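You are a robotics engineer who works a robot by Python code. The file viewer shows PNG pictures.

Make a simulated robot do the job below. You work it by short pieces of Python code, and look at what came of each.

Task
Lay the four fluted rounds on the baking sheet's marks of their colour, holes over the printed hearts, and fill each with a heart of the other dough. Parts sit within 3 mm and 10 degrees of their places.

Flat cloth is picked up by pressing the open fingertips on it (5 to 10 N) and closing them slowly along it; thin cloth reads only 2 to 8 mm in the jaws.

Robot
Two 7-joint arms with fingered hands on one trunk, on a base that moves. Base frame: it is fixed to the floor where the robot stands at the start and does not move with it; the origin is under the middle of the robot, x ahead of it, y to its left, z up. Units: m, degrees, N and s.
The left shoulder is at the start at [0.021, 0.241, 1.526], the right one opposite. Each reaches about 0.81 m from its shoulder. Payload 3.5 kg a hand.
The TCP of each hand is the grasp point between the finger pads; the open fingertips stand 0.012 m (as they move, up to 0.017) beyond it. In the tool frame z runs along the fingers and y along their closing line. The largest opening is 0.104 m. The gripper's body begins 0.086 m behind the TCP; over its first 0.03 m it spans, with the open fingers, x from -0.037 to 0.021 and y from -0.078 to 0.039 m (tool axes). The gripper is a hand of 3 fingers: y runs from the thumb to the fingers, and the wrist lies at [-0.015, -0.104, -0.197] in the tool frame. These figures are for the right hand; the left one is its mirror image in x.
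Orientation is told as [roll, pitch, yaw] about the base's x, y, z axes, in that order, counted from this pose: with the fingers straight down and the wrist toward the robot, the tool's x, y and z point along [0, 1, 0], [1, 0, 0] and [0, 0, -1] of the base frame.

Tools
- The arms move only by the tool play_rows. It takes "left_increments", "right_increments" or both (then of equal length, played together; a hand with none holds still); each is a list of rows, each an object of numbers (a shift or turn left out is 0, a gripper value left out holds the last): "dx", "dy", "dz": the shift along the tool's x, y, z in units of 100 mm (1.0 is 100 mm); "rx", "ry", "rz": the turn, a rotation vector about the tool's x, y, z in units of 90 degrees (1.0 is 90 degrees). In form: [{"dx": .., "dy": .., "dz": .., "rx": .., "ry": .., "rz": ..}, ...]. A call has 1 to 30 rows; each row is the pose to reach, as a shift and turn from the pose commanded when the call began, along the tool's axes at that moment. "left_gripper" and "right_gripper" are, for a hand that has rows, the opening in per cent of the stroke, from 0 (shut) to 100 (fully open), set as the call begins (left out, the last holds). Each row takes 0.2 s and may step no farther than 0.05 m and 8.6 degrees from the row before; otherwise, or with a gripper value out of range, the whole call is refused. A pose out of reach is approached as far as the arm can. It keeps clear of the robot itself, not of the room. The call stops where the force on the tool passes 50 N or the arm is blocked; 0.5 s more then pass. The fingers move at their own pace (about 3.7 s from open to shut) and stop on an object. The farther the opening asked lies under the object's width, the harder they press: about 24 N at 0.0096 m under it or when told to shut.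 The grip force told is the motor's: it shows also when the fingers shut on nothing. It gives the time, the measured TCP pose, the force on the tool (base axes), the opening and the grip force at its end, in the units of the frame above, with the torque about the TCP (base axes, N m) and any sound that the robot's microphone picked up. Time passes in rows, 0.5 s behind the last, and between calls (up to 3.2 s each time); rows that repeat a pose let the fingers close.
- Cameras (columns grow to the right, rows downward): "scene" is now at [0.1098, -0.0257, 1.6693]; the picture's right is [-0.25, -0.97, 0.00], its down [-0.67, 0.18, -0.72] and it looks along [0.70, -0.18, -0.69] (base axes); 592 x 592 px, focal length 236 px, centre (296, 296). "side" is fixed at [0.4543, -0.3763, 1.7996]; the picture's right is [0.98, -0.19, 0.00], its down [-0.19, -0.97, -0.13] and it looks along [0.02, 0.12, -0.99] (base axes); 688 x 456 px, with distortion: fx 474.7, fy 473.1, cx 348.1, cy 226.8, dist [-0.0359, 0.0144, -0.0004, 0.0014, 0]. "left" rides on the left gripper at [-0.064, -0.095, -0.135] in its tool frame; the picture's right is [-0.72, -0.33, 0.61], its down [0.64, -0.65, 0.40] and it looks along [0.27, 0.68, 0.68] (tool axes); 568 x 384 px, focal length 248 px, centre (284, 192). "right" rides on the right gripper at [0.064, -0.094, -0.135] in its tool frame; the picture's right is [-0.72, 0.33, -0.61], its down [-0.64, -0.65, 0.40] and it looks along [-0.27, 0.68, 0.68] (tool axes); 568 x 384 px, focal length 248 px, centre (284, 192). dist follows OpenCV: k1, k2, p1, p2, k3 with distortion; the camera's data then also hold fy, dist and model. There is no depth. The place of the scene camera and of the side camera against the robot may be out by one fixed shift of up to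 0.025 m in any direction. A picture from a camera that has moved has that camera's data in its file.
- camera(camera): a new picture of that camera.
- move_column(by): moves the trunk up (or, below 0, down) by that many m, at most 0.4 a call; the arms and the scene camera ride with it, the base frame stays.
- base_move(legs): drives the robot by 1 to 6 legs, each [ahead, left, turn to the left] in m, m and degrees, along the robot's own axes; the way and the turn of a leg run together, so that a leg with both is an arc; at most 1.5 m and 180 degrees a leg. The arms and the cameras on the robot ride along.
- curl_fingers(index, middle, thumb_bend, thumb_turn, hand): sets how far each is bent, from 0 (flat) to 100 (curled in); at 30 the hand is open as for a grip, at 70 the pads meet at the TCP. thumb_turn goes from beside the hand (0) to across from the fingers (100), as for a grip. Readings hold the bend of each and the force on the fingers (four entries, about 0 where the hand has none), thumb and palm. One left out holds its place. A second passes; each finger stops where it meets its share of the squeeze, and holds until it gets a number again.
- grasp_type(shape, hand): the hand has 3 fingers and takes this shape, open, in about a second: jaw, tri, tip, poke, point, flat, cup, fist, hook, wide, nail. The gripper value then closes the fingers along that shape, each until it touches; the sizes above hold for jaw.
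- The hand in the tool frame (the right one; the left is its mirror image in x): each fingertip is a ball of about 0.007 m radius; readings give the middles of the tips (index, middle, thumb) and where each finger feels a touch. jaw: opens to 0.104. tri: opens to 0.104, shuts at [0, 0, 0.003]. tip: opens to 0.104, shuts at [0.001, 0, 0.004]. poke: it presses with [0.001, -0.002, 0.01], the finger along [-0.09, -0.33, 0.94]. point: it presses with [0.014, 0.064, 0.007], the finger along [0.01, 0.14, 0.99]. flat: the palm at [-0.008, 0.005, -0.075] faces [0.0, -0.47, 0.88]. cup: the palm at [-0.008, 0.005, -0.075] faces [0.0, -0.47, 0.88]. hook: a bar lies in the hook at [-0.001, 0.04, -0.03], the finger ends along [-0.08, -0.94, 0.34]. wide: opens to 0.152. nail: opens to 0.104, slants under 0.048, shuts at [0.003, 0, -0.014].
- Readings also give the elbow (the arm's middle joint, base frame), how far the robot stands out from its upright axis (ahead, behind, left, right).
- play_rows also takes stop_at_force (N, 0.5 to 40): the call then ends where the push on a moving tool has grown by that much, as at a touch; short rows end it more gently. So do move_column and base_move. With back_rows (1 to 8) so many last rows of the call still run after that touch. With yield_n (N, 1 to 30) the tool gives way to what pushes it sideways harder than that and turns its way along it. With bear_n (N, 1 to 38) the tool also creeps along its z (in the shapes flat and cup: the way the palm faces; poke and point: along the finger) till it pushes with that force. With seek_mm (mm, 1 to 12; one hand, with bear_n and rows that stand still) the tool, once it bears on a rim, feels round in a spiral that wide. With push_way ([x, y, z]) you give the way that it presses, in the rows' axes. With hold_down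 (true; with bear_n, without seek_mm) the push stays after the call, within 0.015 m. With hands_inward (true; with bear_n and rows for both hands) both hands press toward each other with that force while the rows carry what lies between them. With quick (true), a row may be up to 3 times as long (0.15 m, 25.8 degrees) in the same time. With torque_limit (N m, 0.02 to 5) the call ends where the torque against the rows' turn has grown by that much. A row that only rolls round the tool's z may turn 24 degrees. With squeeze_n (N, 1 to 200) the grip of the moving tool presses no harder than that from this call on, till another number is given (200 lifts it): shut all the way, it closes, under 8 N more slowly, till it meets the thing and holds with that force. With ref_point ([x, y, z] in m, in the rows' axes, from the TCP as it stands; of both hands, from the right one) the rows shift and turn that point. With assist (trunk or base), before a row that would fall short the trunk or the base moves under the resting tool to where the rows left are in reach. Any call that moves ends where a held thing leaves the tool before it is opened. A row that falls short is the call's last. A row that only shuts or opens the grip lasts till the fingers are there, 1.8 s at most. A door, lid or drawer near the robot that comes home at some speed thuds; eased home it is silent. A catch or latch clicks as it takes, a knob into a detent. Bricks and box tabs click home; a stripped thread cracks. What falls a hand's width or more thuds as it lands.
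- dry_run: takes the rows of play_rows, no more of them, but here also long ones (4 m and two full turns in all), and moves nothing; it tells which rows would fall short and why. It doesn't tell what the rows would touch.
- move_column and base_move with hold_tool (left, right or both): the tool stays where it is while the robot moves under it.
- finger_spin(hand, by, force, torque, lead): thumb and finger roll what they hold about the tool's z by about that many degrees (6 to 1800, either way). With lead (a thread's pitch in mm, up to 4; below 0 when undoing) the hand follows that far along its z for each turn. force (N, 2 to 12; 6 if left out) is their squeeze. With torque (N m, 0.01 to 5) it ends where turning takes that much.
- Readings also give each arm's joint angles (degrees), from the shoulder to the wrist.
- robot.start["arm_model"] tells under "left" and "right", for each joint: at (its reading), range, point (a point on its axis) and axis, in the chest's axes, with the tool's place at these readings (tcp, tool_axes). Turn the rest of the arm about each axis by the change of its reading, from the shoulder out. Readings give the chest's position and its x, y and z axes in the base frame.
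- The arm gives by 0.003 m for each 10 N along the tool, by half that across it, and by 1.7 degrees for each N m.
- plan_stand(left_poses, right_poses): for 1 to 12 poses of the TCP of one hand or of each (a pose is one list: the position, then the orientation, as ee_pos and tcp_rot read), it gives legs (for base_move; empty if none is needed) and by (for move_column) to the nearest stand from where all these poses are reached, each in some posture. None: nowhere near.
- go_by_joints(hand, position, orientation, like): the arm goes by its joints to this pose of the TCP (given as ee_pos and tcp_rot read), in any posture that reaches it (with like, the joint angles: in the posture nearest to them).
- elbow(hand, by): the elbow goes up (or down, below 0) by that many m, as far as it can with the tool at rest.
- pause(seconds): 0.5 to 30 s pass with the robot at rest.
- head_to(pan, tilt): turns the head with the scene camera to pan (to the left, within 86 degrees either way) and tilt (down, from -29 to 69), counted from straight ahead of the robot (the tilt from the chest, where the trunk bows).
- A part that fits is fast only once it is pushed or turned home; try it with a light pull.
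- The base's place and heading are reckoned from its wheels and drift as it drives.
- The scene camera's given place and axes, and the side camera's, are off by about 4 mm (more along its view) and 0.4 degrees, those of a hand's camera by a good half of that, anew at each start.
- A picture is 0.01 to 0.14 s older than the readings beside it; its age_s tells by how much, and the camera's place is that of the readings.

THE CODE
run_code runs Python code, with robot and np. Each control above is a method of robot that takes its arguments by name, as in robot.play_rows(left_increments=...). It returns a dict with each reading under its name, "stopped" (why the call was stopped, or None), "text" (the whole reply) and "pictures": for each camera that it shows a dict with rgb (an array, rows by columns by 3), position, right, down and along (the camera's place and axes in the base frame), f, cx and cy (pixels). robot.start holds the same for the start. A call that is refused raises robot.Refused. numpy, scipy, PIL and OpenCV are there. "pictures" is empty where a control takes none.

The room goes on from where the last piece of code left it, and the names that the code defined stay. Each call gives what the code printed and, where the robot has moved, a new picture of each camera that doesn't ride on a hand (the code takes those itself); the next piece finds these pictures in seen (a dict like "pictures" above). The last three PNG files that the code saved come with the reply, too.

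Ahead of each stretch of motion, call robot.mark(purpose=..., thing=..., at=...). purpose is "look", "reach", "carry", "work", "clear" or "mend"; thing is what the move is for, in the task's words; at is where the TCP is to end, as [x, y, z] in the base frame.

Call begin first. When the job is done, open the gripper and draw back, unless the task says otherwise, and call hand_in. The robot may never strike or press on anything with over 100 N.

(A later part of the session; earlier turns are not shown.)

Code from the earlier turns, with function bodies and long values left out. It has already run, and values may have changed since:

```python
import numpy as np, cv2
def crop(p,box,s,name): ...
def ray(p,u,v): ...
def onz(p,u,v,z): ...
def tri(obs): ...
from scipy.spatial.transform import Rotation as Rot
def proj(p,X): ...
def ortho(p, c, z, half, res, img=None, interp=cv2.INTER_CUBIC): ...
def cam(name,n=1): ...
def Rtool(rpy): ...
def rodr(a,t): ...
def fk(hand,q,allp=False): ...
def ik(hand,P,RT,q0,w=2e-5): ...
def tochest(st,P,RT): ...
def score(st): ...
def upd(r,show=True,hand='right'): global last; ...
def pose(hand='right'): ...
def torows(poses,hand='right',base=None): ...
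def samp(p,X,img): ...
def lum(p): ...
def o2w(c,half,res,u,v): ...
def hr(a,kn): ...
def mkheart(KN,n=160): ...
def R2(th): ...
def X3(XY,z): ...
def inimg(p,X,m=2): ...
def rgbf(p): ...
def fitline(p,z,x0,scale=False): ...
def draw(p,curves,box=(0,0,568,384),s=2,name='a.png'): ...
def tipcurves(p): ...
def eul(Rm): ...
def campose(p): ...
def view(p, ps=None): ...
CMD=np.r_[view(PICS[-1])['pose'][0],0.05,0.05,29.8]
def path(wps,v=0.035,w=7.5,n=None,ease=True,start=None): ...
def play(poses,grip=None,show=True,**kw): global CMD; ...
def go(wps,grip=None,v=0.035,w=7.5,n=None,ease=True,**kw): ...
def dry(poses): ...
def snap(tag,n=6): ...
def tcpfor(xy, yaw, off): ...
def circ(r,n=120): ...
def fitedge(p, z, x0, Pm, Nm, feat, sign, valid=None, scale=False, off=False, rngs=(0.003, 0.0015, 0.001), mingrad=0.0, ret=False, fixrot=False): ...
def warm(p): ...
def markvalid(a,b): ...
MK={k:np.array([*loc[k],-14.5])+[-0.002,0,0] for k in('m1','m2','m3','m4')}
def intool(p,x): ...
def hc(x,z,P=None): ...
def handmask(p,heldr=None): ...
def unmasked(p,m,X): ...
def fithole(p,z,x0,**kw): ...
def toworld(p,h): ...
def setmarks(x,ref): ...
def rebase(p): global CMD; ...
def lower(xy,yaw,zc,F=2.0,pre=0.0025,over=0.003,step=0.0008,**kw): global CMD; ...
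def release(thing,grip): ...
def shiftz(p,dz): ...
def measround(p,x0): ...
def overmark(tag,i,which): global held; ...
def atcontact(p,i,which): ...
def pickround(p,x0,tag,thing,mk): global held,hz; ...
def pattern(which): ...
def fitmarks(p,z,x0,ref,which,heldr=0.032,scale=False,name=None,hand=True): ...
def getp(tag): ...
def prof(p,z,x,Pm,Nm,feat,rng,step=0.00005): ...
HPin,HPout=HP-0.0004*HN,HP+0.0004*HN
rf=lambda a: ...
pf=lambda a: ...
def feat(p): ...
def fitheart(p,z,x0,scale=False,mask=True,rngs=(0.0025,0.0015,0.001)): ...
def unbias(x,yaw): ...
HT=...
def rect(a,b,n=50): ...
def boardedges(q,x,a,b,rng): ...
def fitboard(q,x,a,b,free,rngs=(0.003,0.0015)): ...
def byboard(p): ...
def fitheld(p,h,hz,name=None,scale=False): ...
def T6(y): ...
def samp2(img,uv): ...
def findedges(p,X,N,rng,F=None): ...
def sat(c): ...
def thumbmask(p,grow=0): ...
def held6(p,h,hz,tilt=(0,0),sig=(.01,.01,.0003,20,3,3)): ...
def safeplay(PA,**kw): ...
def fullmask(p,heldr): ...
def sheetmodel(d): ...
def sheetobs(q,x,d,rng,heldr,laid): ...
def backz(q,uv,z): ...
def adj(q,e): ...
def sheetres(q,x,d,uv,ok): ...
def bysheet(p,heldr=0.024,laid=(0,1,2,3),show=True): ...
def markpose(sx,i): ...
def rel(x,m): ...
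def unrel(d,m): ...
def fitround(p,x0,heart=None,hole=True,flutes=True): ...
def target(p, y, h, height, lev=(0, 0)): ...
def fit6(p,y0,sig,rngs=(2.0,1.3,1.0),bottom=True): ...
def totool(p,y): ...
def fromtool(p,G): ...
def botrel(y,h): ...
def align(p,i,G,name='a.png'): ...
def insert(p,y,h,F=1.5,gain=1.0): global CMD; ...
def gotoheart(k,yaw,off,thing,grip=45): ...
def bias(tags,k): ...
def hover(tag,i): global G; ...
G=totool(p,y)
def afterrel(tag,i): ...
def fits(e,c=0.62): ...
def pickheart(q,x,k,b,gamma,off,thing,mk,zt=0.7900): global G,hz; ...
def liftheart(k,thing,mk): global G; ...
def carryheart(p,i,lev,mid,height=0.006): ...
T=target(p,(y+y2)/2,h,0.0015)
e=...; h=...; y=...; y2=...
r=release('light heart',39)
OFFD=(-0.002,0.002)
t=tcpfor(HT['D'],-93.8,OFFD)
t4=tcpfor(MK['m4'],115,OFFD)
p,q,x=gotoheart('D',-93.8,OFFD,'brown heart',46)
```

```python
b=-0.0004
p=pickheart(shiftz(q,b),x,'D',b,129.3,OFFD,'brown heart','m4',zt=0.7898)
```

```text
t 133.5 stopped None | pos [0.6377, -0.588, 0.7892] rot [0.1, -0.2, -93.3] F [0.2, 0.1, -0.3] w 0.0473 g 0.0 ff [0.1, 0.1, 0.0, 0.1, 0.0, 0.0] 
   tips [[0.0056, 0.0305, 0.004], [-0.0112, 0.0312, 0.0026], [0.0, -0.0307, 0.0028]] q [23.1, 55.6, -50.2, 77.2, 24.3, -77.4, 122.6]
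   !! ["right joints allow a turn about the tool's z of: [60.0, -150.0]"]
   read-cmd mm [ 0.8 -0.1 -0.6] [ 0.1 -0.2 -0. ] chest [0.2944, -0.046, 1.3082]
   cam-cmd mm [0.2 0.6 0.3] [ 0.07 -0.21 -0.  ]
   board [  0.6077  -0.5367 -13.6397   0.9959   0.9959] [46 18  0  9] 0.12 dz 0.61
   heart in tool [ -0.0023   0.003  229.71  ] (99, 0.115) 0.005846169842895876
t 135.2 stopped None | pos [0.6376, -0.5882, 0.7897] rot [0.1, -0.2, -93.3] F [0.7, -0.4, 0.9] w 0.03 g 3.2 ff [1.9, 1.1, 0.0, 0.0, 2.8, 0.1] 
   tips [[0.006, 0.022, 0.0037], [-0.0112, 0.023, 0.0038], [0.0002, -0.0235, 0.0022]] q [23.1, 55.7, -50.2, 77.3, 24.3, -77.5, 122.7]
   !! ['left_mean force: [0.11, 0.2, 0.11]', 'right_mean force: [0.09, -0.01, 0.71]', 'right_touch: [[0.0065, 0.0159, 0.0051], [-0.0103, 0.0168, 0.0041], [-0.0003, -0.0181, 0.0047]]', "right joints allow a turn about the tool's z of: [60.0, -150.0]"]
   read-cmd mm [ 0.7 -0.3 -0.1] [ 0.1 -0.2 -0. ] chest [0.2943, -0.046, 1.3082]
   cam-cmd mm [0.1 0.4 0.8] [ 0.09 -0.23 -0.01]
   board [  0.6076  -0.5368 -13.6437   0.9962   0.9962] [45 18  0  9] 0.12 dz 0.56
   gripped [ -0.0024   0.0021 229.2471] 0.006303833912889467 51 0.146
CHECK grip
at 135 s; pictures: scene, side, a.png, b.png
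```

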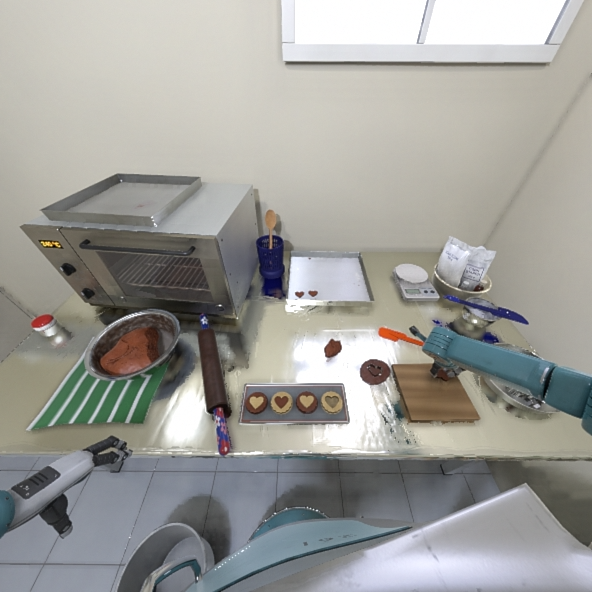

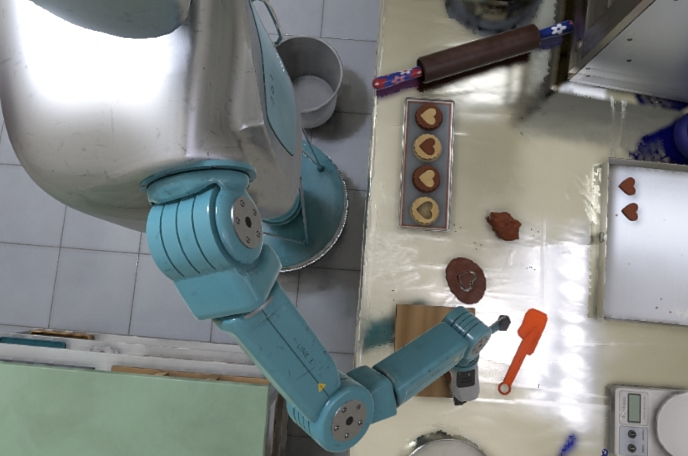

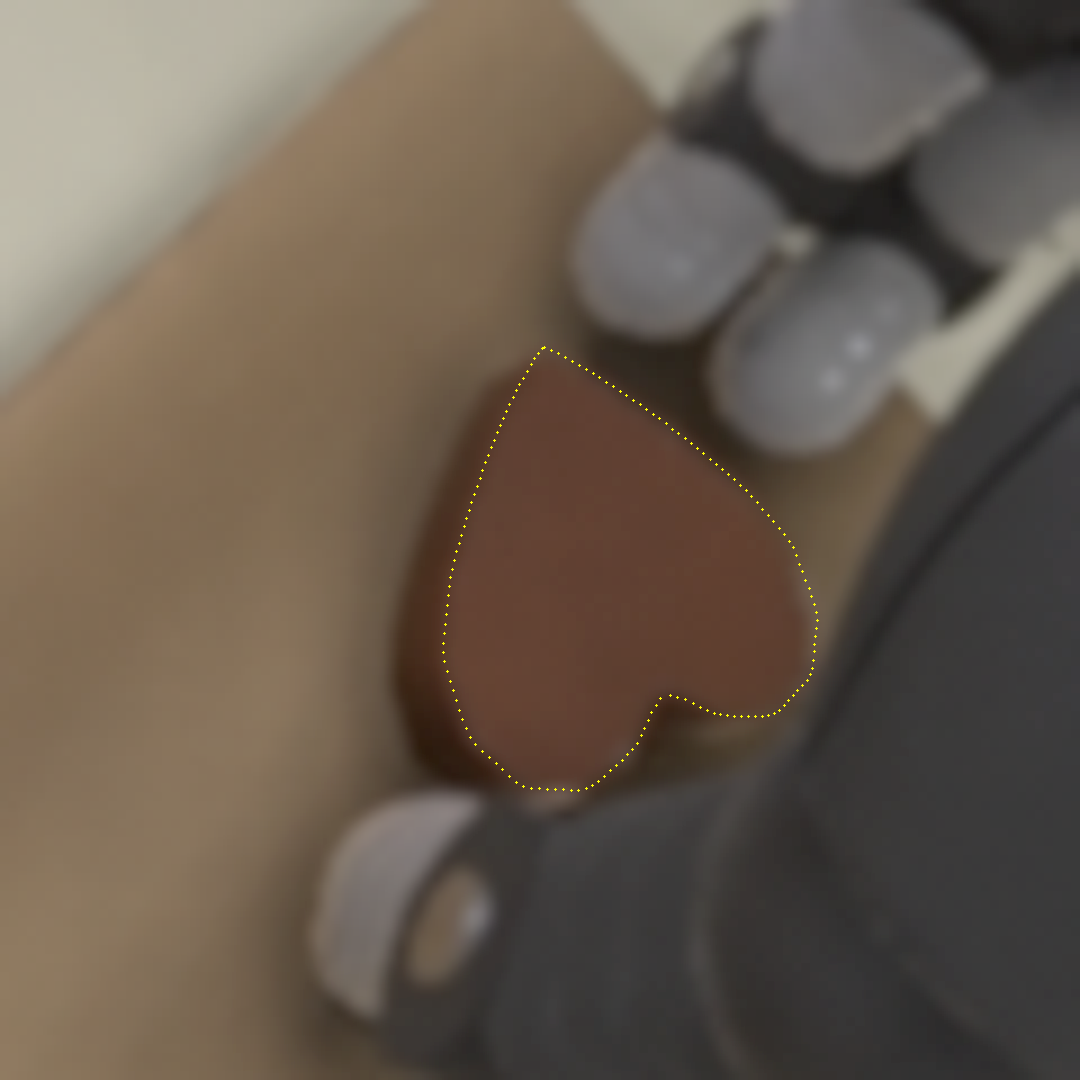

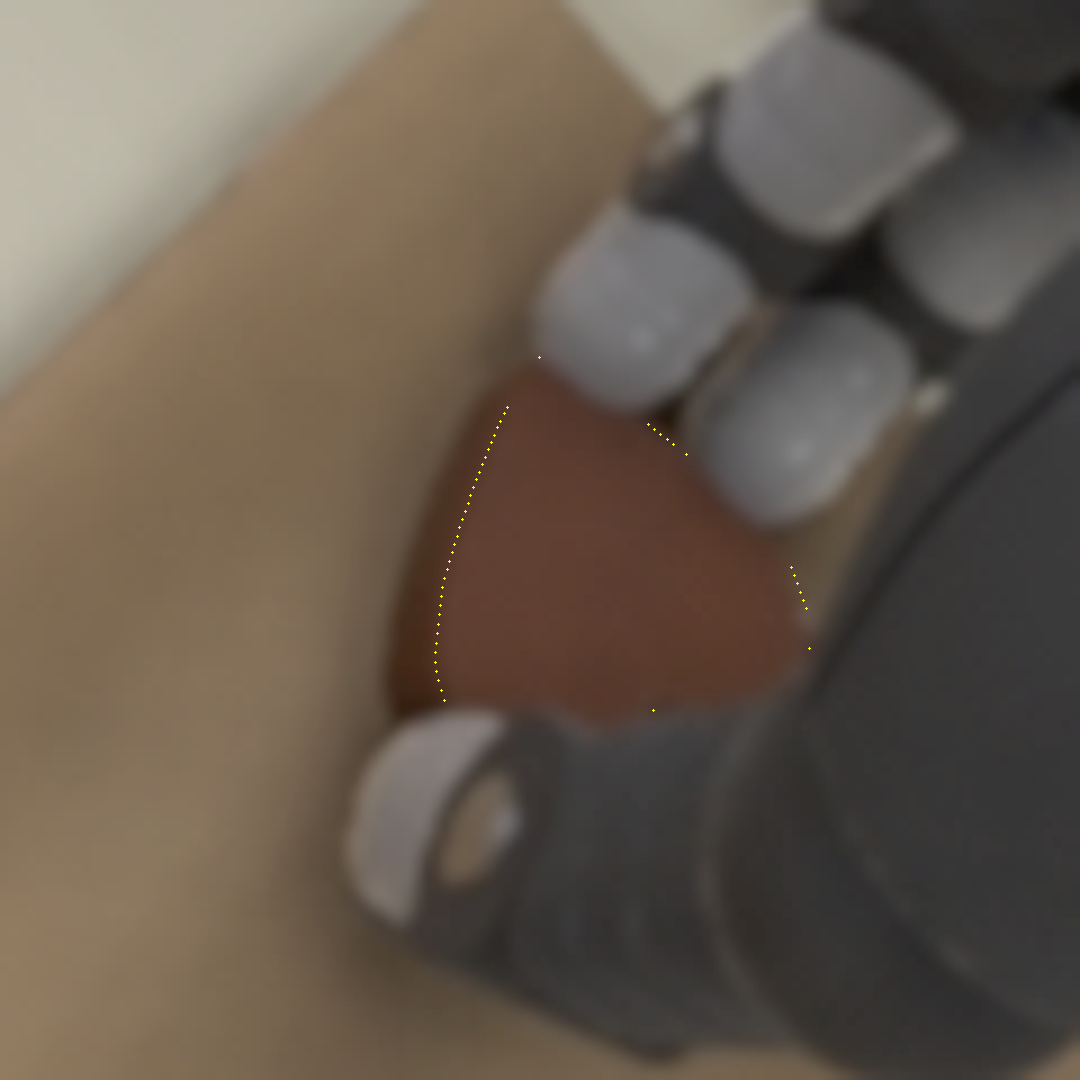

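```python
p=liftheart('D','brown heart','m4')
hz=0.0059
PA=carryheart(p,3,(0,0),(0.15,208,8.2));dry(PA)
```

```text
t 136.4 stopped None | pos [0.6377, -0.5878, 0.8119] rot [0.2, -0.2, -93.2] F [0.1, -0.1, -0.1] w 0.0312 g 3.2 ff [1.8, 1.0, 0.0, 0.0, 2.7, 0.0] 
   tips [[0.006, 0.022, 0.0037], [-0.0112, 0.023, 0.0038], [0.0002, -0.0235, 0.0022]] q [22.8, 58.5, -48.9, 82.3, 25.8, -80.4, 122.7]
   !! ['right_touch: [[0.006, 0.0157, 0.0049], [-0.0111, 0.0172, 0.0054], [-0.0002, -0.0186, 0.0047]]', "right joints allow a turn about the tool's z of: [70.0, -90.0]"]
   read-cmd mm [0.8 0.1 0.1] [ 0.2 -0.2  0.1] chest [0.2943, -0.046, 1.3082]
   cam-cmd mm [0.5 0.6 0.5] [ 0.18 -0.17  0.06]
   lifted [ -0.0028   0.0018 228.6657] 0.006313854211073555 [-0.0768 -0.1949] 72 0.187
28 [  0.6453  -0.2393   0.7926   0.       0.     116.0161]
right hand would fall short: row 24, 25, 26, 27, 28 (row 24: joint 6, 7 at its end (1 is at the shoulder); short by 0.006 m and 145.0 degrees; another posture of the arm reaches the last pose; with assist the robot looks for a place from which the rows are in reach)
right fingertips at the last pose, as now bent (base frame): [[0.63, -0.222, 0.788], [0.645, -0.214, 0.788], [0.656, -0.261, 0.789]]
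at 136 s; pictures: scene, side, a.png
```

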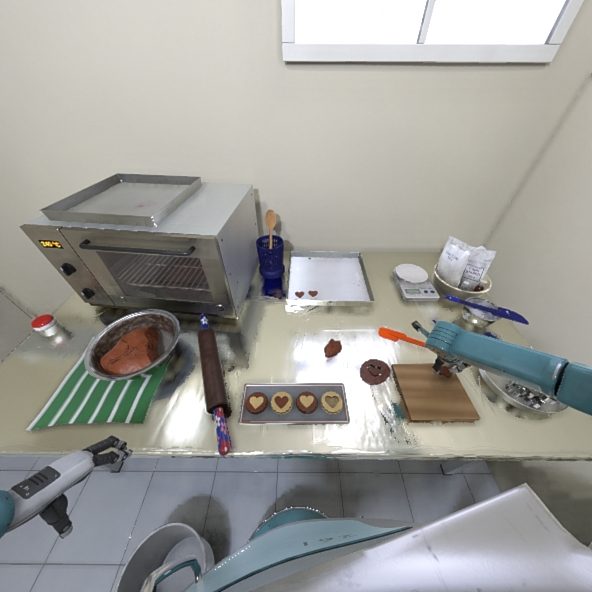

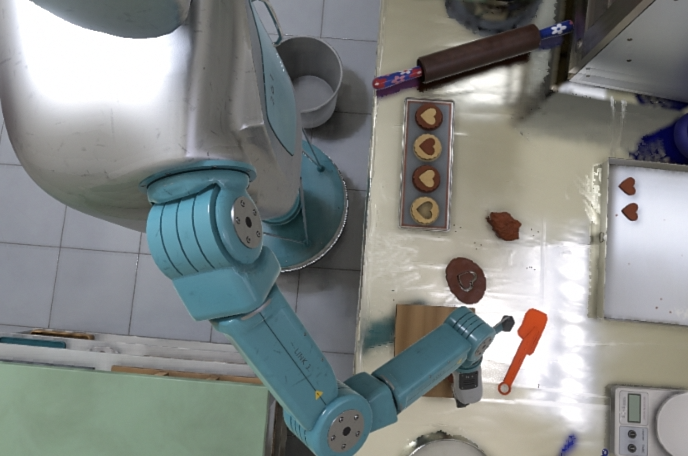

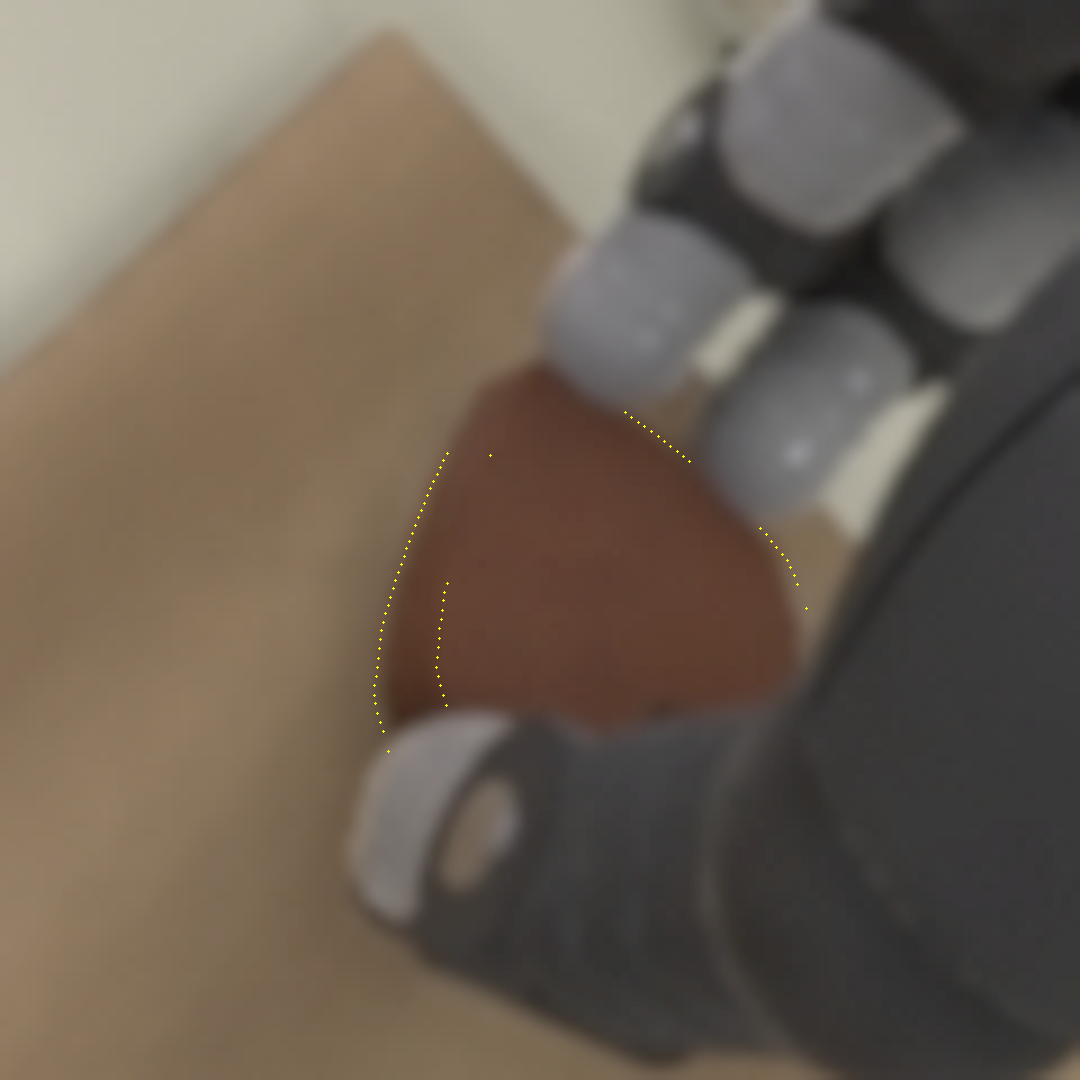

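```python
def torows(poses,hand='right',base=None):
    p0,e0=pose(hand) if base is None else base
    Rm=Rtool(e0);rows=[];prev=np.zeros(3)
    for v in poses:
        d=Rm.T@(np.array(v[:3])-p0)/0.1; r=Rot.from_matrix(Rm.T@Rtool(v[3:6])).as_rotvec(degrees=True);n=np.linalg.norm(r)
        if n>90 and np.linalg.norm(r*(1-360/n)-prev)<np.linalg.norm(r-prev): r=r*(1-360/n)
        prev=r;rows.append(dict(zip(('dx','dy','dz','rx','ry','rz'),map(float,np.r_[d,r/90]))))
    return rows
TH=0.008
dry(PA);dry(list(PA)+[PA[-1]-[0,0,0.009,0,0,0]])
print(PA[::3].round(3))
```

```text
every row is in reach
right fingertips at the last pose, as now bent (base frame): [[0.63, -0.222, 0.788], [0.645, -0.214, 0.788], [0.656, -0.261, 0.789]]
every row is in reach
right fingertips at the last pose, as now bent (base frame): [[0.63, -0.222, 0.779], [0.645, -0.214, 0.779], [0.656, -0.261, 0.78]]
[[  0.637  -0.582   0.814   0.      0.    -90.588]
 [  0.638  -0.539   0.831   0.      0.    -69.123]
 [  0.639  -0.496   0.833   0.      0.    -44.974]
 [  0.639  -0.459   0.832   0.      0.    -20.825]
 [  0.639  -0.424   0.831   0.      0.      3.323]
 [  0.64   -0.39    0.829   0.      0.     27.472]
 [  0.64   -0.356   0.827   0.      0.     51.621]
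 [  0.64   -0.318   0.822   0.      0.     75.77 ]
 [  0.641  -0.275   0.817   0.      0.     99.918]
 [  0.645  -0.239   0.793   0.      0.    116.016]]
at 136 s; pictures: scene, side
```

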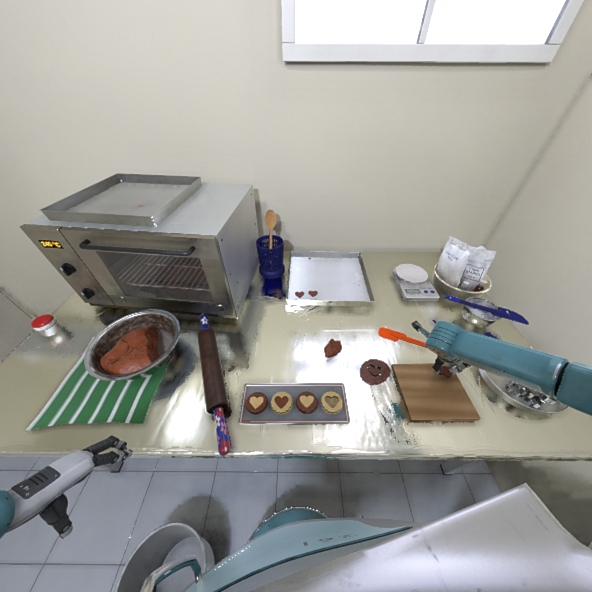

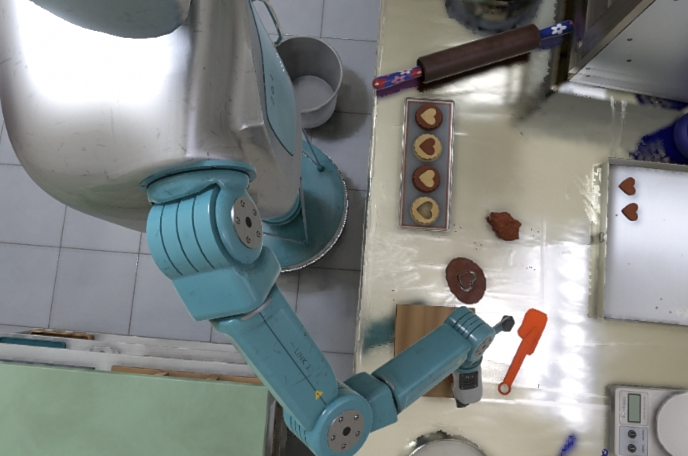

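```python
r=play(PA)
if np.linalg.norm(pose()[0]-CMD[:3])<0.006 and r['right_grasp_force']>2:
    p,y,y2,h=hover('hovD',3);draw(p,[],(60,40,400,340),3,'c.png')
```

```text
t 142.5 stopped None | pos [0.6454, -0.238, 0.793] rot [0.2, 0.0, 116.2] F [-0.4, -0.2, -1.2] w 0.0322 g 3.1 ff [1.8, 1.2, 0.0, 0.0, 2.8, 0.0] 
   tips [[0.0054, 0.0203, 0.0043], [-0.0101, 0.023, 0.004], [0.001, -0.0238, 0.0033]] q [76.7, 31.4, -132.1, 71.3, -29.5, 41.2, 61.4]
   !! ['right_touch: [[0.0065, 0.0162, 0.0053], [-0.0104, 0.017, 0.0047], [-0.0004, -0.0184, 0.005]]', "right joints allow a turn about the tool's z of: [240.0, -220.0]"]
   read-cmd mm [0.1 1.3 0.4] [0.2 0.  0.2] chest [0.2943, -0.046, 1.3081]
   cam-cmd mm [ 0.3 -0.3  1.8] [ 0.23 -0.03  0.09]
   sheet [  0.6743  -0.1348 -14.5094  -0.001   -0.0047  -0.0048] 156 tcp over sheet 30.02
   held [  -0.0011    0.0031 -133.058 ] [-0.0011  0.0031  0.0059] [ 0.018  -0.3762] 77 0.201
   sheet [  0.6743  -0.1348 -14.5094  -0.001   -0.0047  -0.0048] 156 tcp over sheet 30.02
   hole rel mark: map [-0.62  0.05 -0.7 ] direct [-0.55  0.59 -0.96] (130, np.float64(0.15))
   heart bottom - hole [x y yaw height tilts]: carried [-2.96  2.67 -1.57  6.52  0.02 -0.38] seen [-2.18  2.51  2.49  6.52  0.02 -0.38] 50 0.172
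at 142 s; pictures: scene, side, b.png, a.png, c.png
```

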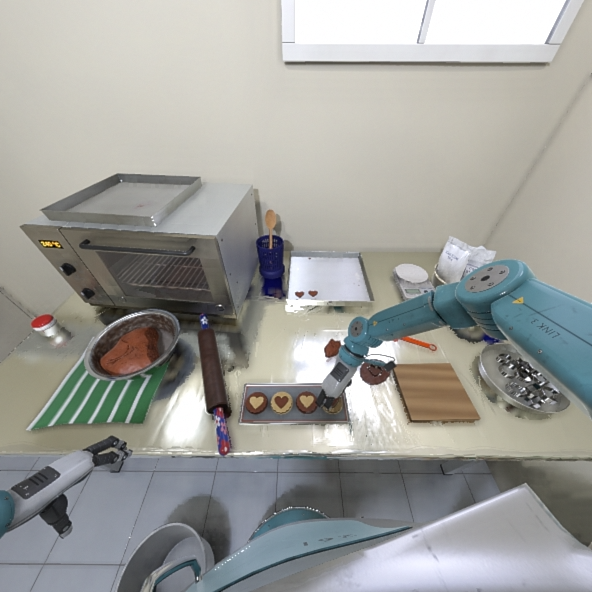

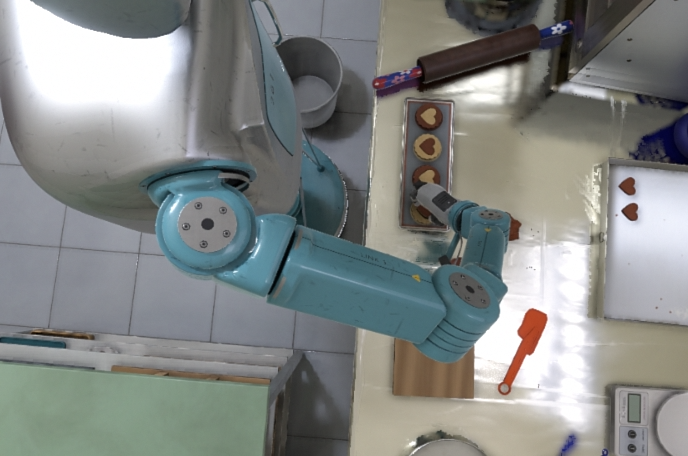

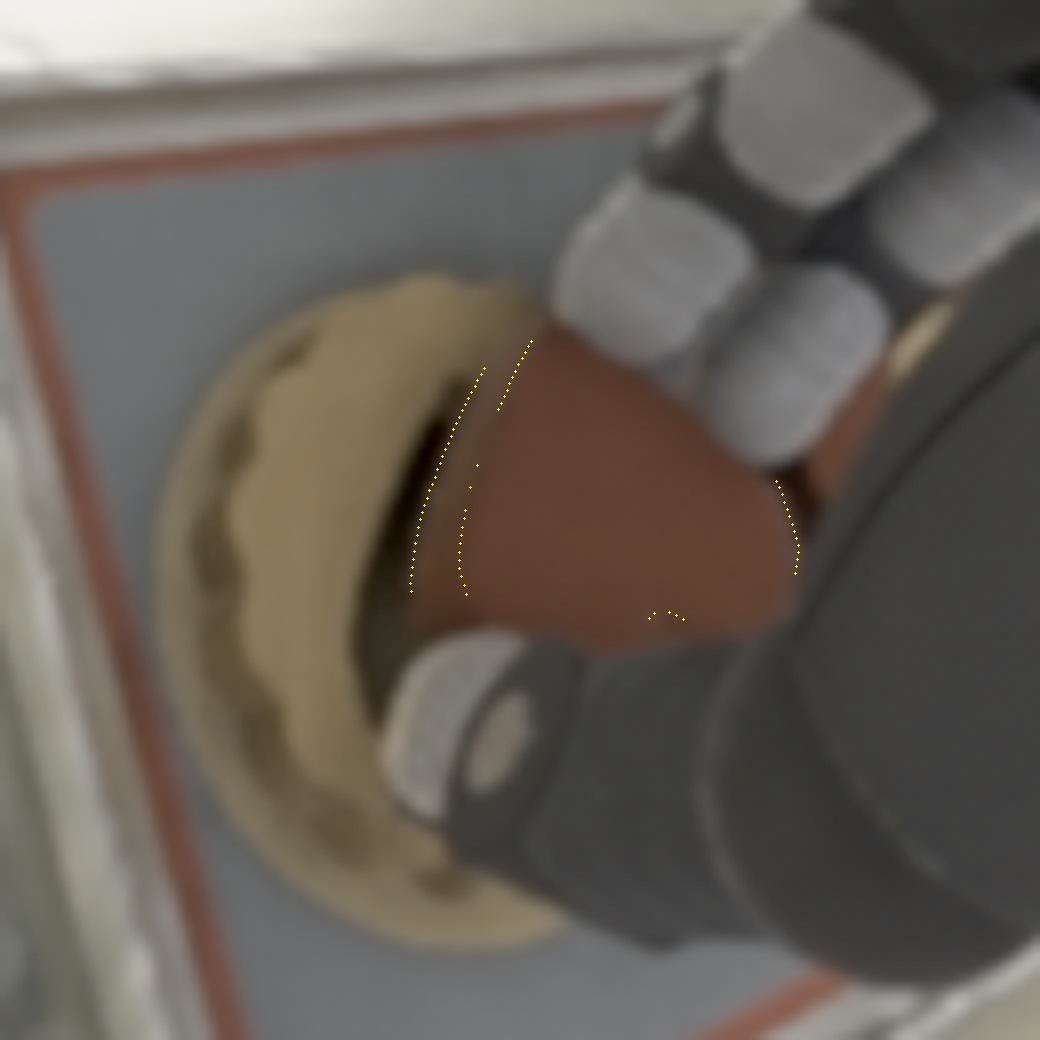

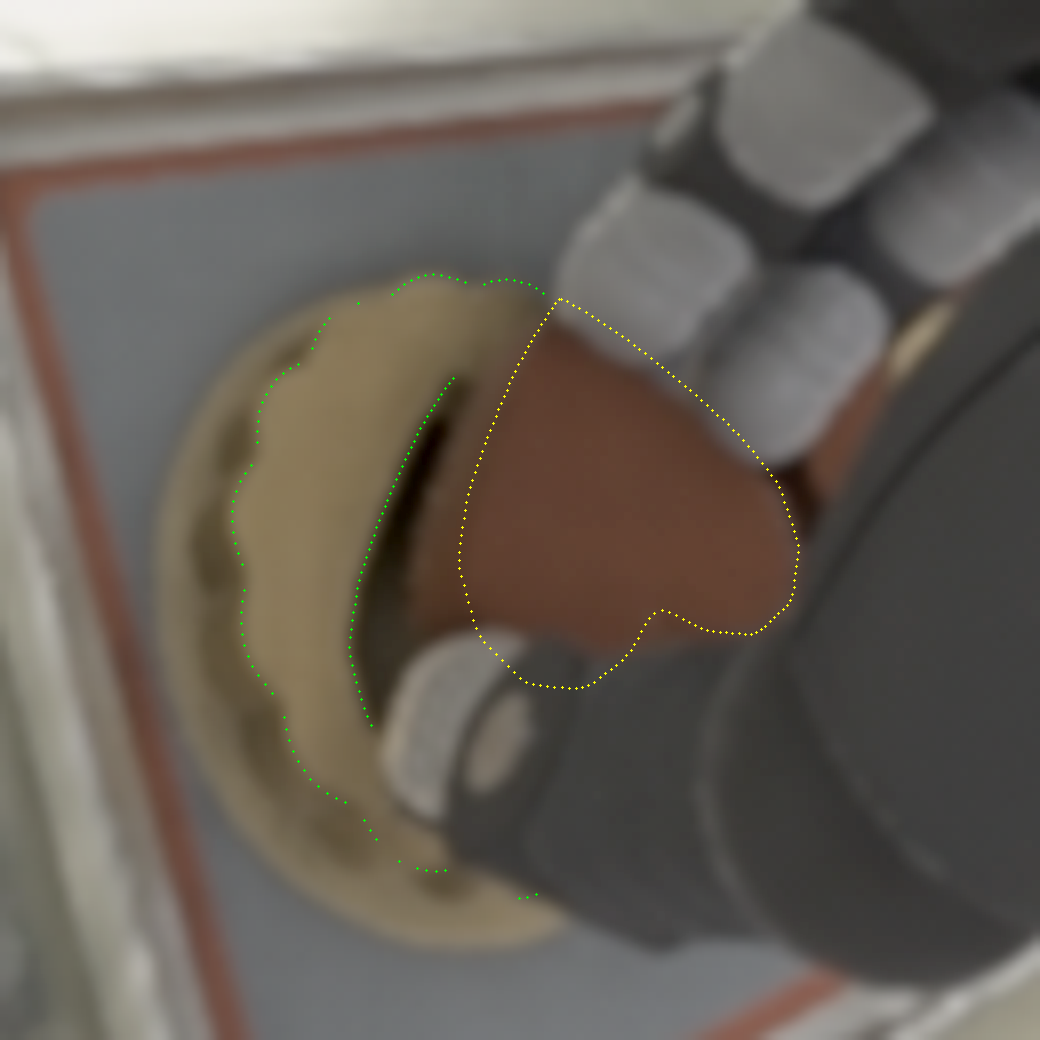

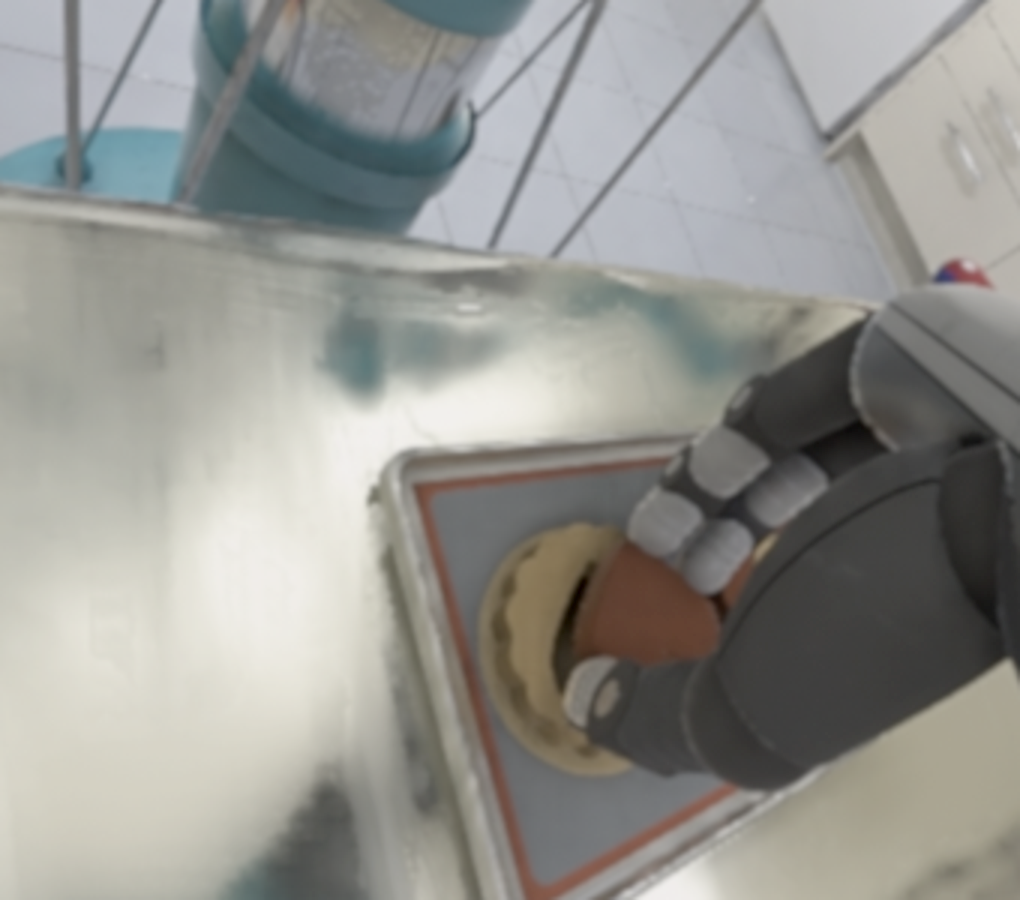

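```python
p=getp('hovD')
x=toworld(p,np.array([-0.0024,0.0017,-131.1])); G=totool(p,np.r_[x[:2],p['pose'][0][2]-0.0059,x[2],0,0])
print(G)
p,y,y2,h=align(getp('hovD'),3,G)
print(y,y2,h)
draw(p,[],(200,180,330,310),8,'b.png')
```

```text
(array([[-0.7536, -0.6574,  0.0038],
       [-0.6574,  0.7536,  0.0003],
       [-0.0031, -0.0023, -1.    ]]), array([-0.0024,  0.0017,  0.0059]))
   sheet [  0.6743  -0.1348 -14.5094  -0.001   -0.0047  -0.0048] 156 tcp over sheet 30.02
   hole rel mark: map [-0.62  0.05 -0.7 ] direct [-0.55  0.58 -0.98] (133, np.float64(0.15))
   heart bottom - hole [x y yaw height tilts]: carried [-1.11  2.44  0.4   6.52  0.01 -0.  ] seen [-1.55  2.13  3.96  6.52  0.01 -0.  ] 51 0.255
[  0.6469  -0.2362   0.7868 -14.9488   0.0067  -0.0003] [  0.6464  -0.2364   0.7868 -11.3869   0.0068  -0.0004] [  0.6473  -0.2389 -15.348 ]
at 142 s; pictures: a.png, b.png
```

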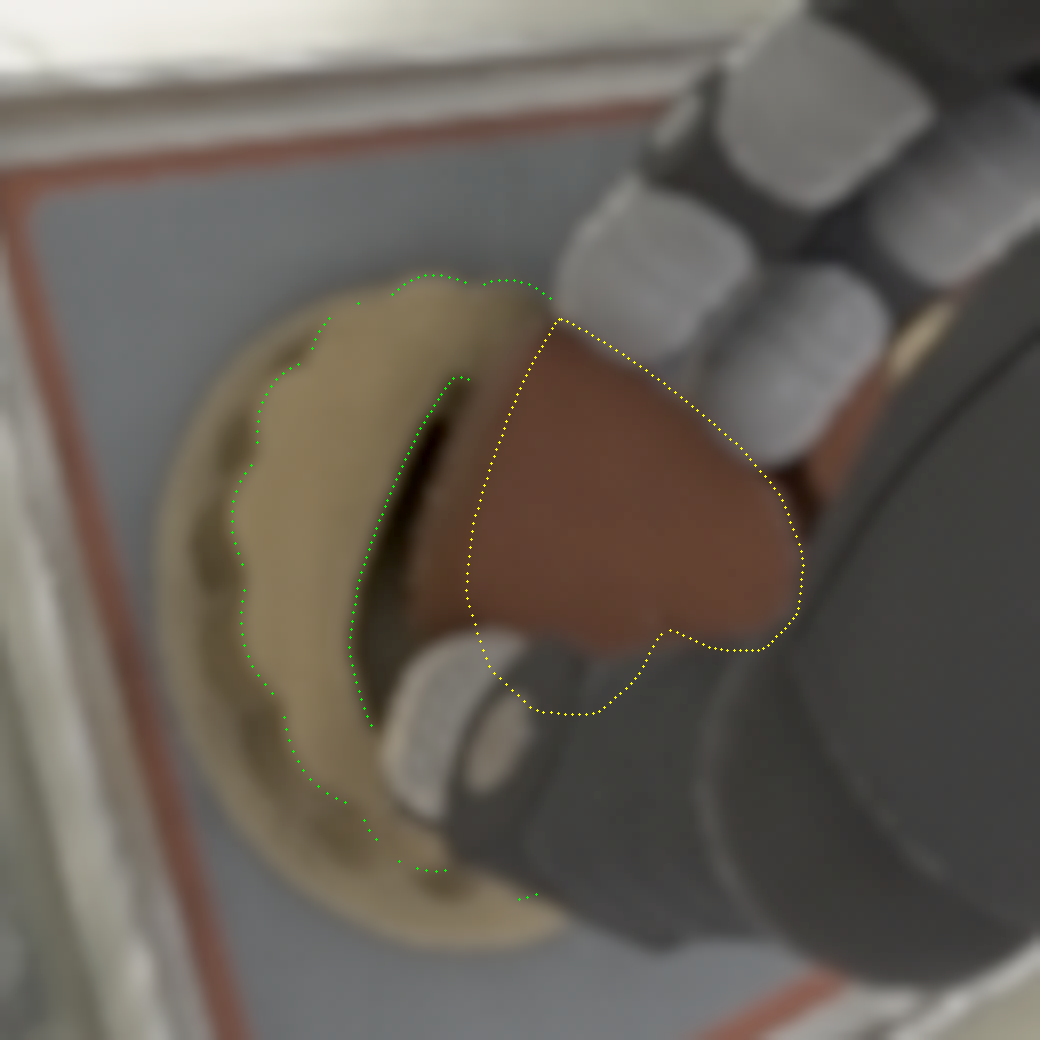

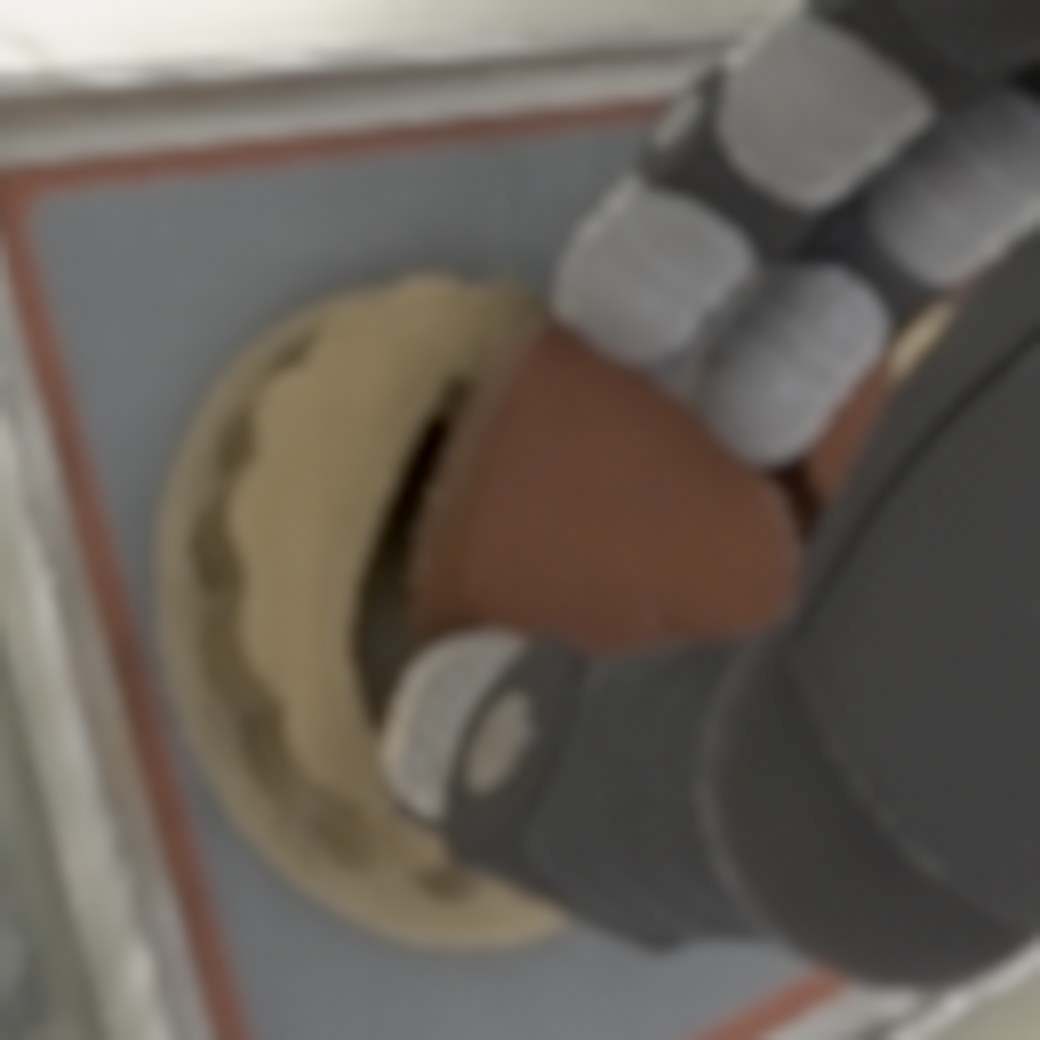

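```python
ym=y+0.3*(y2-y); G=totool(p,ym); y=ym
rebase(p); T=target(p,y,h,0.0015); print(CMD,T)
robot.mark(purpose='carry',thing='brown heart',at=[float(T[0]),float(T[1]),float(T[2]-0.003)])
play([np.r_[T[:2],z,T[3:]] for z in np.linspace(CMD[2],T[2],3)[1:]])
p,y,y2,h=align(snap('nearD'),3,G)
draw(p,[],(200,180,330,310),8,'b.png')
```

```text
[  0.6455  -0.2388   0.7927   0.       0.     116.1512] [  0.646   -0.2414   0.7877   0.       0.     114.6834]
t 143.2 stopped None | pos [0.6459, -0.2413, 0.7889] rot [0.2, 0.0, 114.5] F [0.8, -0.2, -0.3] w 0.0322 g 3.1 ff [1.6, 1.2, 0.0, 0.0, 2.7, 0.0] 
   tips [[0.0054, 0.0203, 0.0043], [-0.0101, 0.023, 0.004], [0.001, -0.0238, 0.0033]] q [74.1, 32.6, -128.5, 70.2, -32.8, 41.7, 63.2]
   !! ['right_touch: [[0.006, 0.0157, 0.0046], [-0.0103, 0.0176, 0.0057], [-0.0004, -0.0186, 0.0046]]', "right joints allow a turn about the tool's z of: [240.0, -220.0]"]
   read-cmd mm [-0.1  0.1  1.2] [ 0.2  0.  -0.2] chest [0.2937, -0.0468, 1.3079]
   cam-cmd mm [-0.   0.7  1.7] [ 0.25 -0.01 -0.14]
   sheet [  0.6744  -0.1334 -14.5903  -0.0015  -0.0016  -0.0105] 149 tcp over sheet 24.97
   hole rel mark: map [-0.62  0.05 -0.7 ] direct [-0.54  0.44 -1.31] (63, np.float64(0.18))
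   heart bottom - hole [x y yaw height tilts]: carried [ 0.3  -0.96  0.09  1.47 -0.    0.  ] seen [ 0.69 -1.11 -2.53  1.47 -0.    0.  ] 50 0.138
at 143 s; pictures: scene, side, a.png, b.png
```

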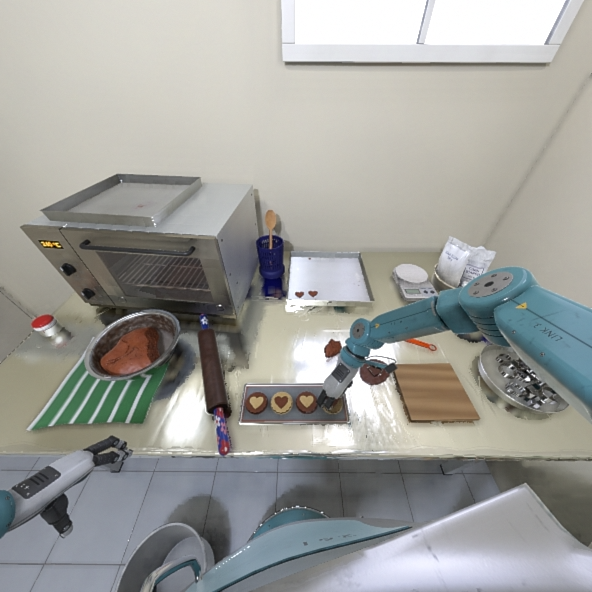

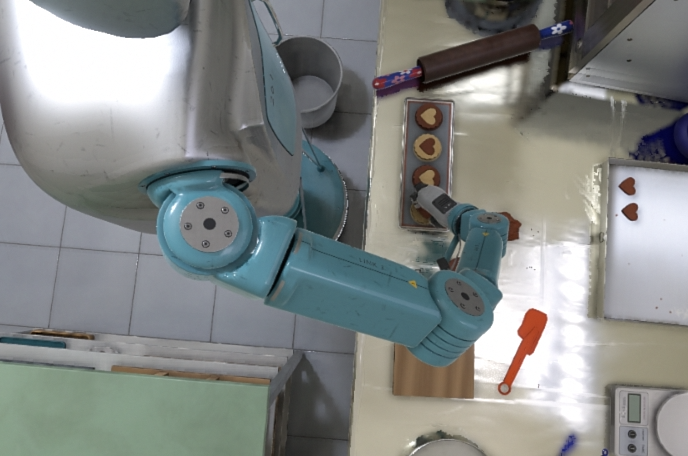

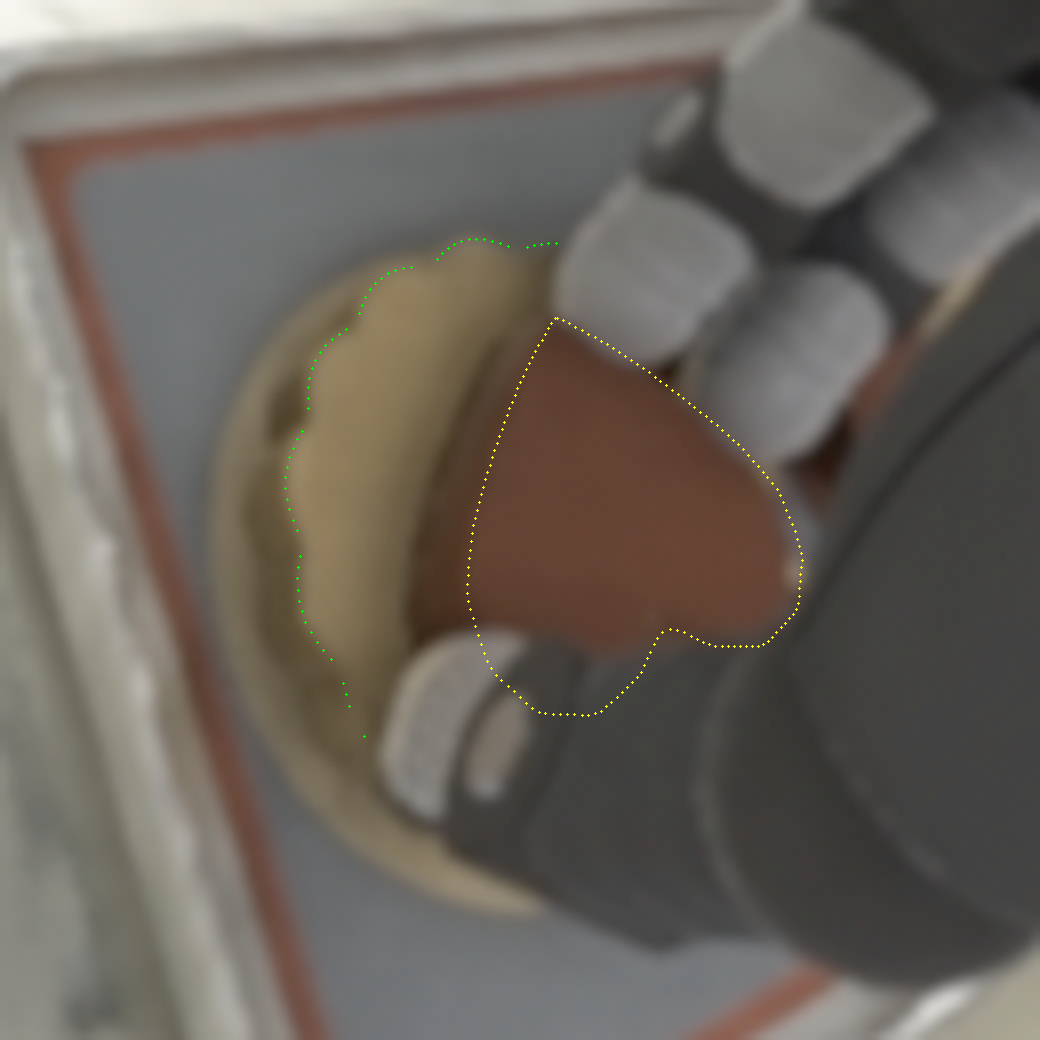

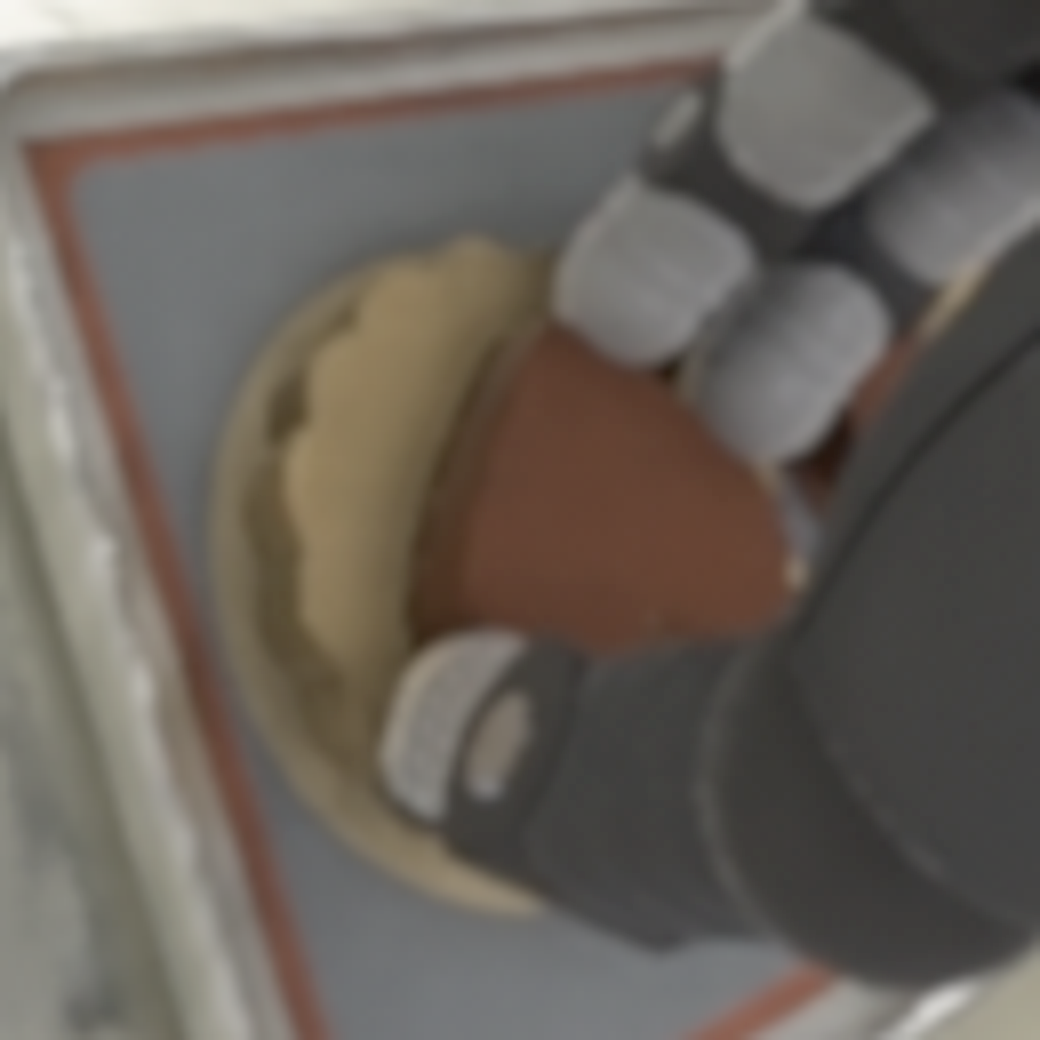

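```python
ym=y+0.4*(y2-y); G=totool(p,ym); y=ym
r=insert(p,y,h,gain=0.8)
p,y,y2,h=align(snap('inD'),3,G)
print(fits(botrel(y,h)))
draw(p,[],(200,180,330,310),8,'b.png')
```

```text
t 145.0 stopped stopped in row 6 (right hand): the force on the tool changed by as much as was asked; the commanded pose now lies on the row's line, as far along as the tool got | pos [0.6455, -0.2419, 0.7861] rot [0.2, -0.1, 115.6] F [0.0, -0.4, 0.3] w 0.0326 g 3.3 ff [2.3, 1.1, 0.1, 0.1, 2.8, 0.0] 
   tips [[0.0054, 0.0203, 0.0043], [-0.0101, 0.023, 0.004], [0.0016, -0.0248, 0.0026]] q [73.5, 32.0, -128.3, 69.0, -32.9, 42.5, 62.3]
   !! ['right_touch: [[0.006, 0.0162, 0.0059], [-0.0103, 0.0164, 0.0046], [-0.0002, -0.0188, 0.0049]]', "right joints allow a turn about the tool's z of: [250.0, -220.0]", "stopped in row 6 (right hand): the force on the tool changed by as much as was asked; the commanded pose now lies on the row's line, as far along as the tool got"]
   read-cmd mm [-0.3 -1.8  3. ] [ 0.2 -0.1  0.1] chest [0.2938, -0.0466, 1.3078]
   cam-cmd mm [-0.4 -0.7 -2. ] [ 0.23 -0.02  0.09]
   sheet [  0.674   -0.1342 -14.5297  -0.0003  -0.0021  -0.0086] 147 tcp over sheet 22.13
   hole rel mark: map [-0.62  0.05 -0.7 ] direct [-0.62  0.51 -0.86] (66, np.float64(0.19))
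   heart bottom - hole [x y yaw height tilts]: carried [ 0.16 -0.62 -0.18 -1.37  0.04  0.03] seen [ 0.31 -0.83 -1.7  -1.37  0.04  0.03] 53 0.149
False
at 145 s; pictures: scene, side, a.png, b.png
```

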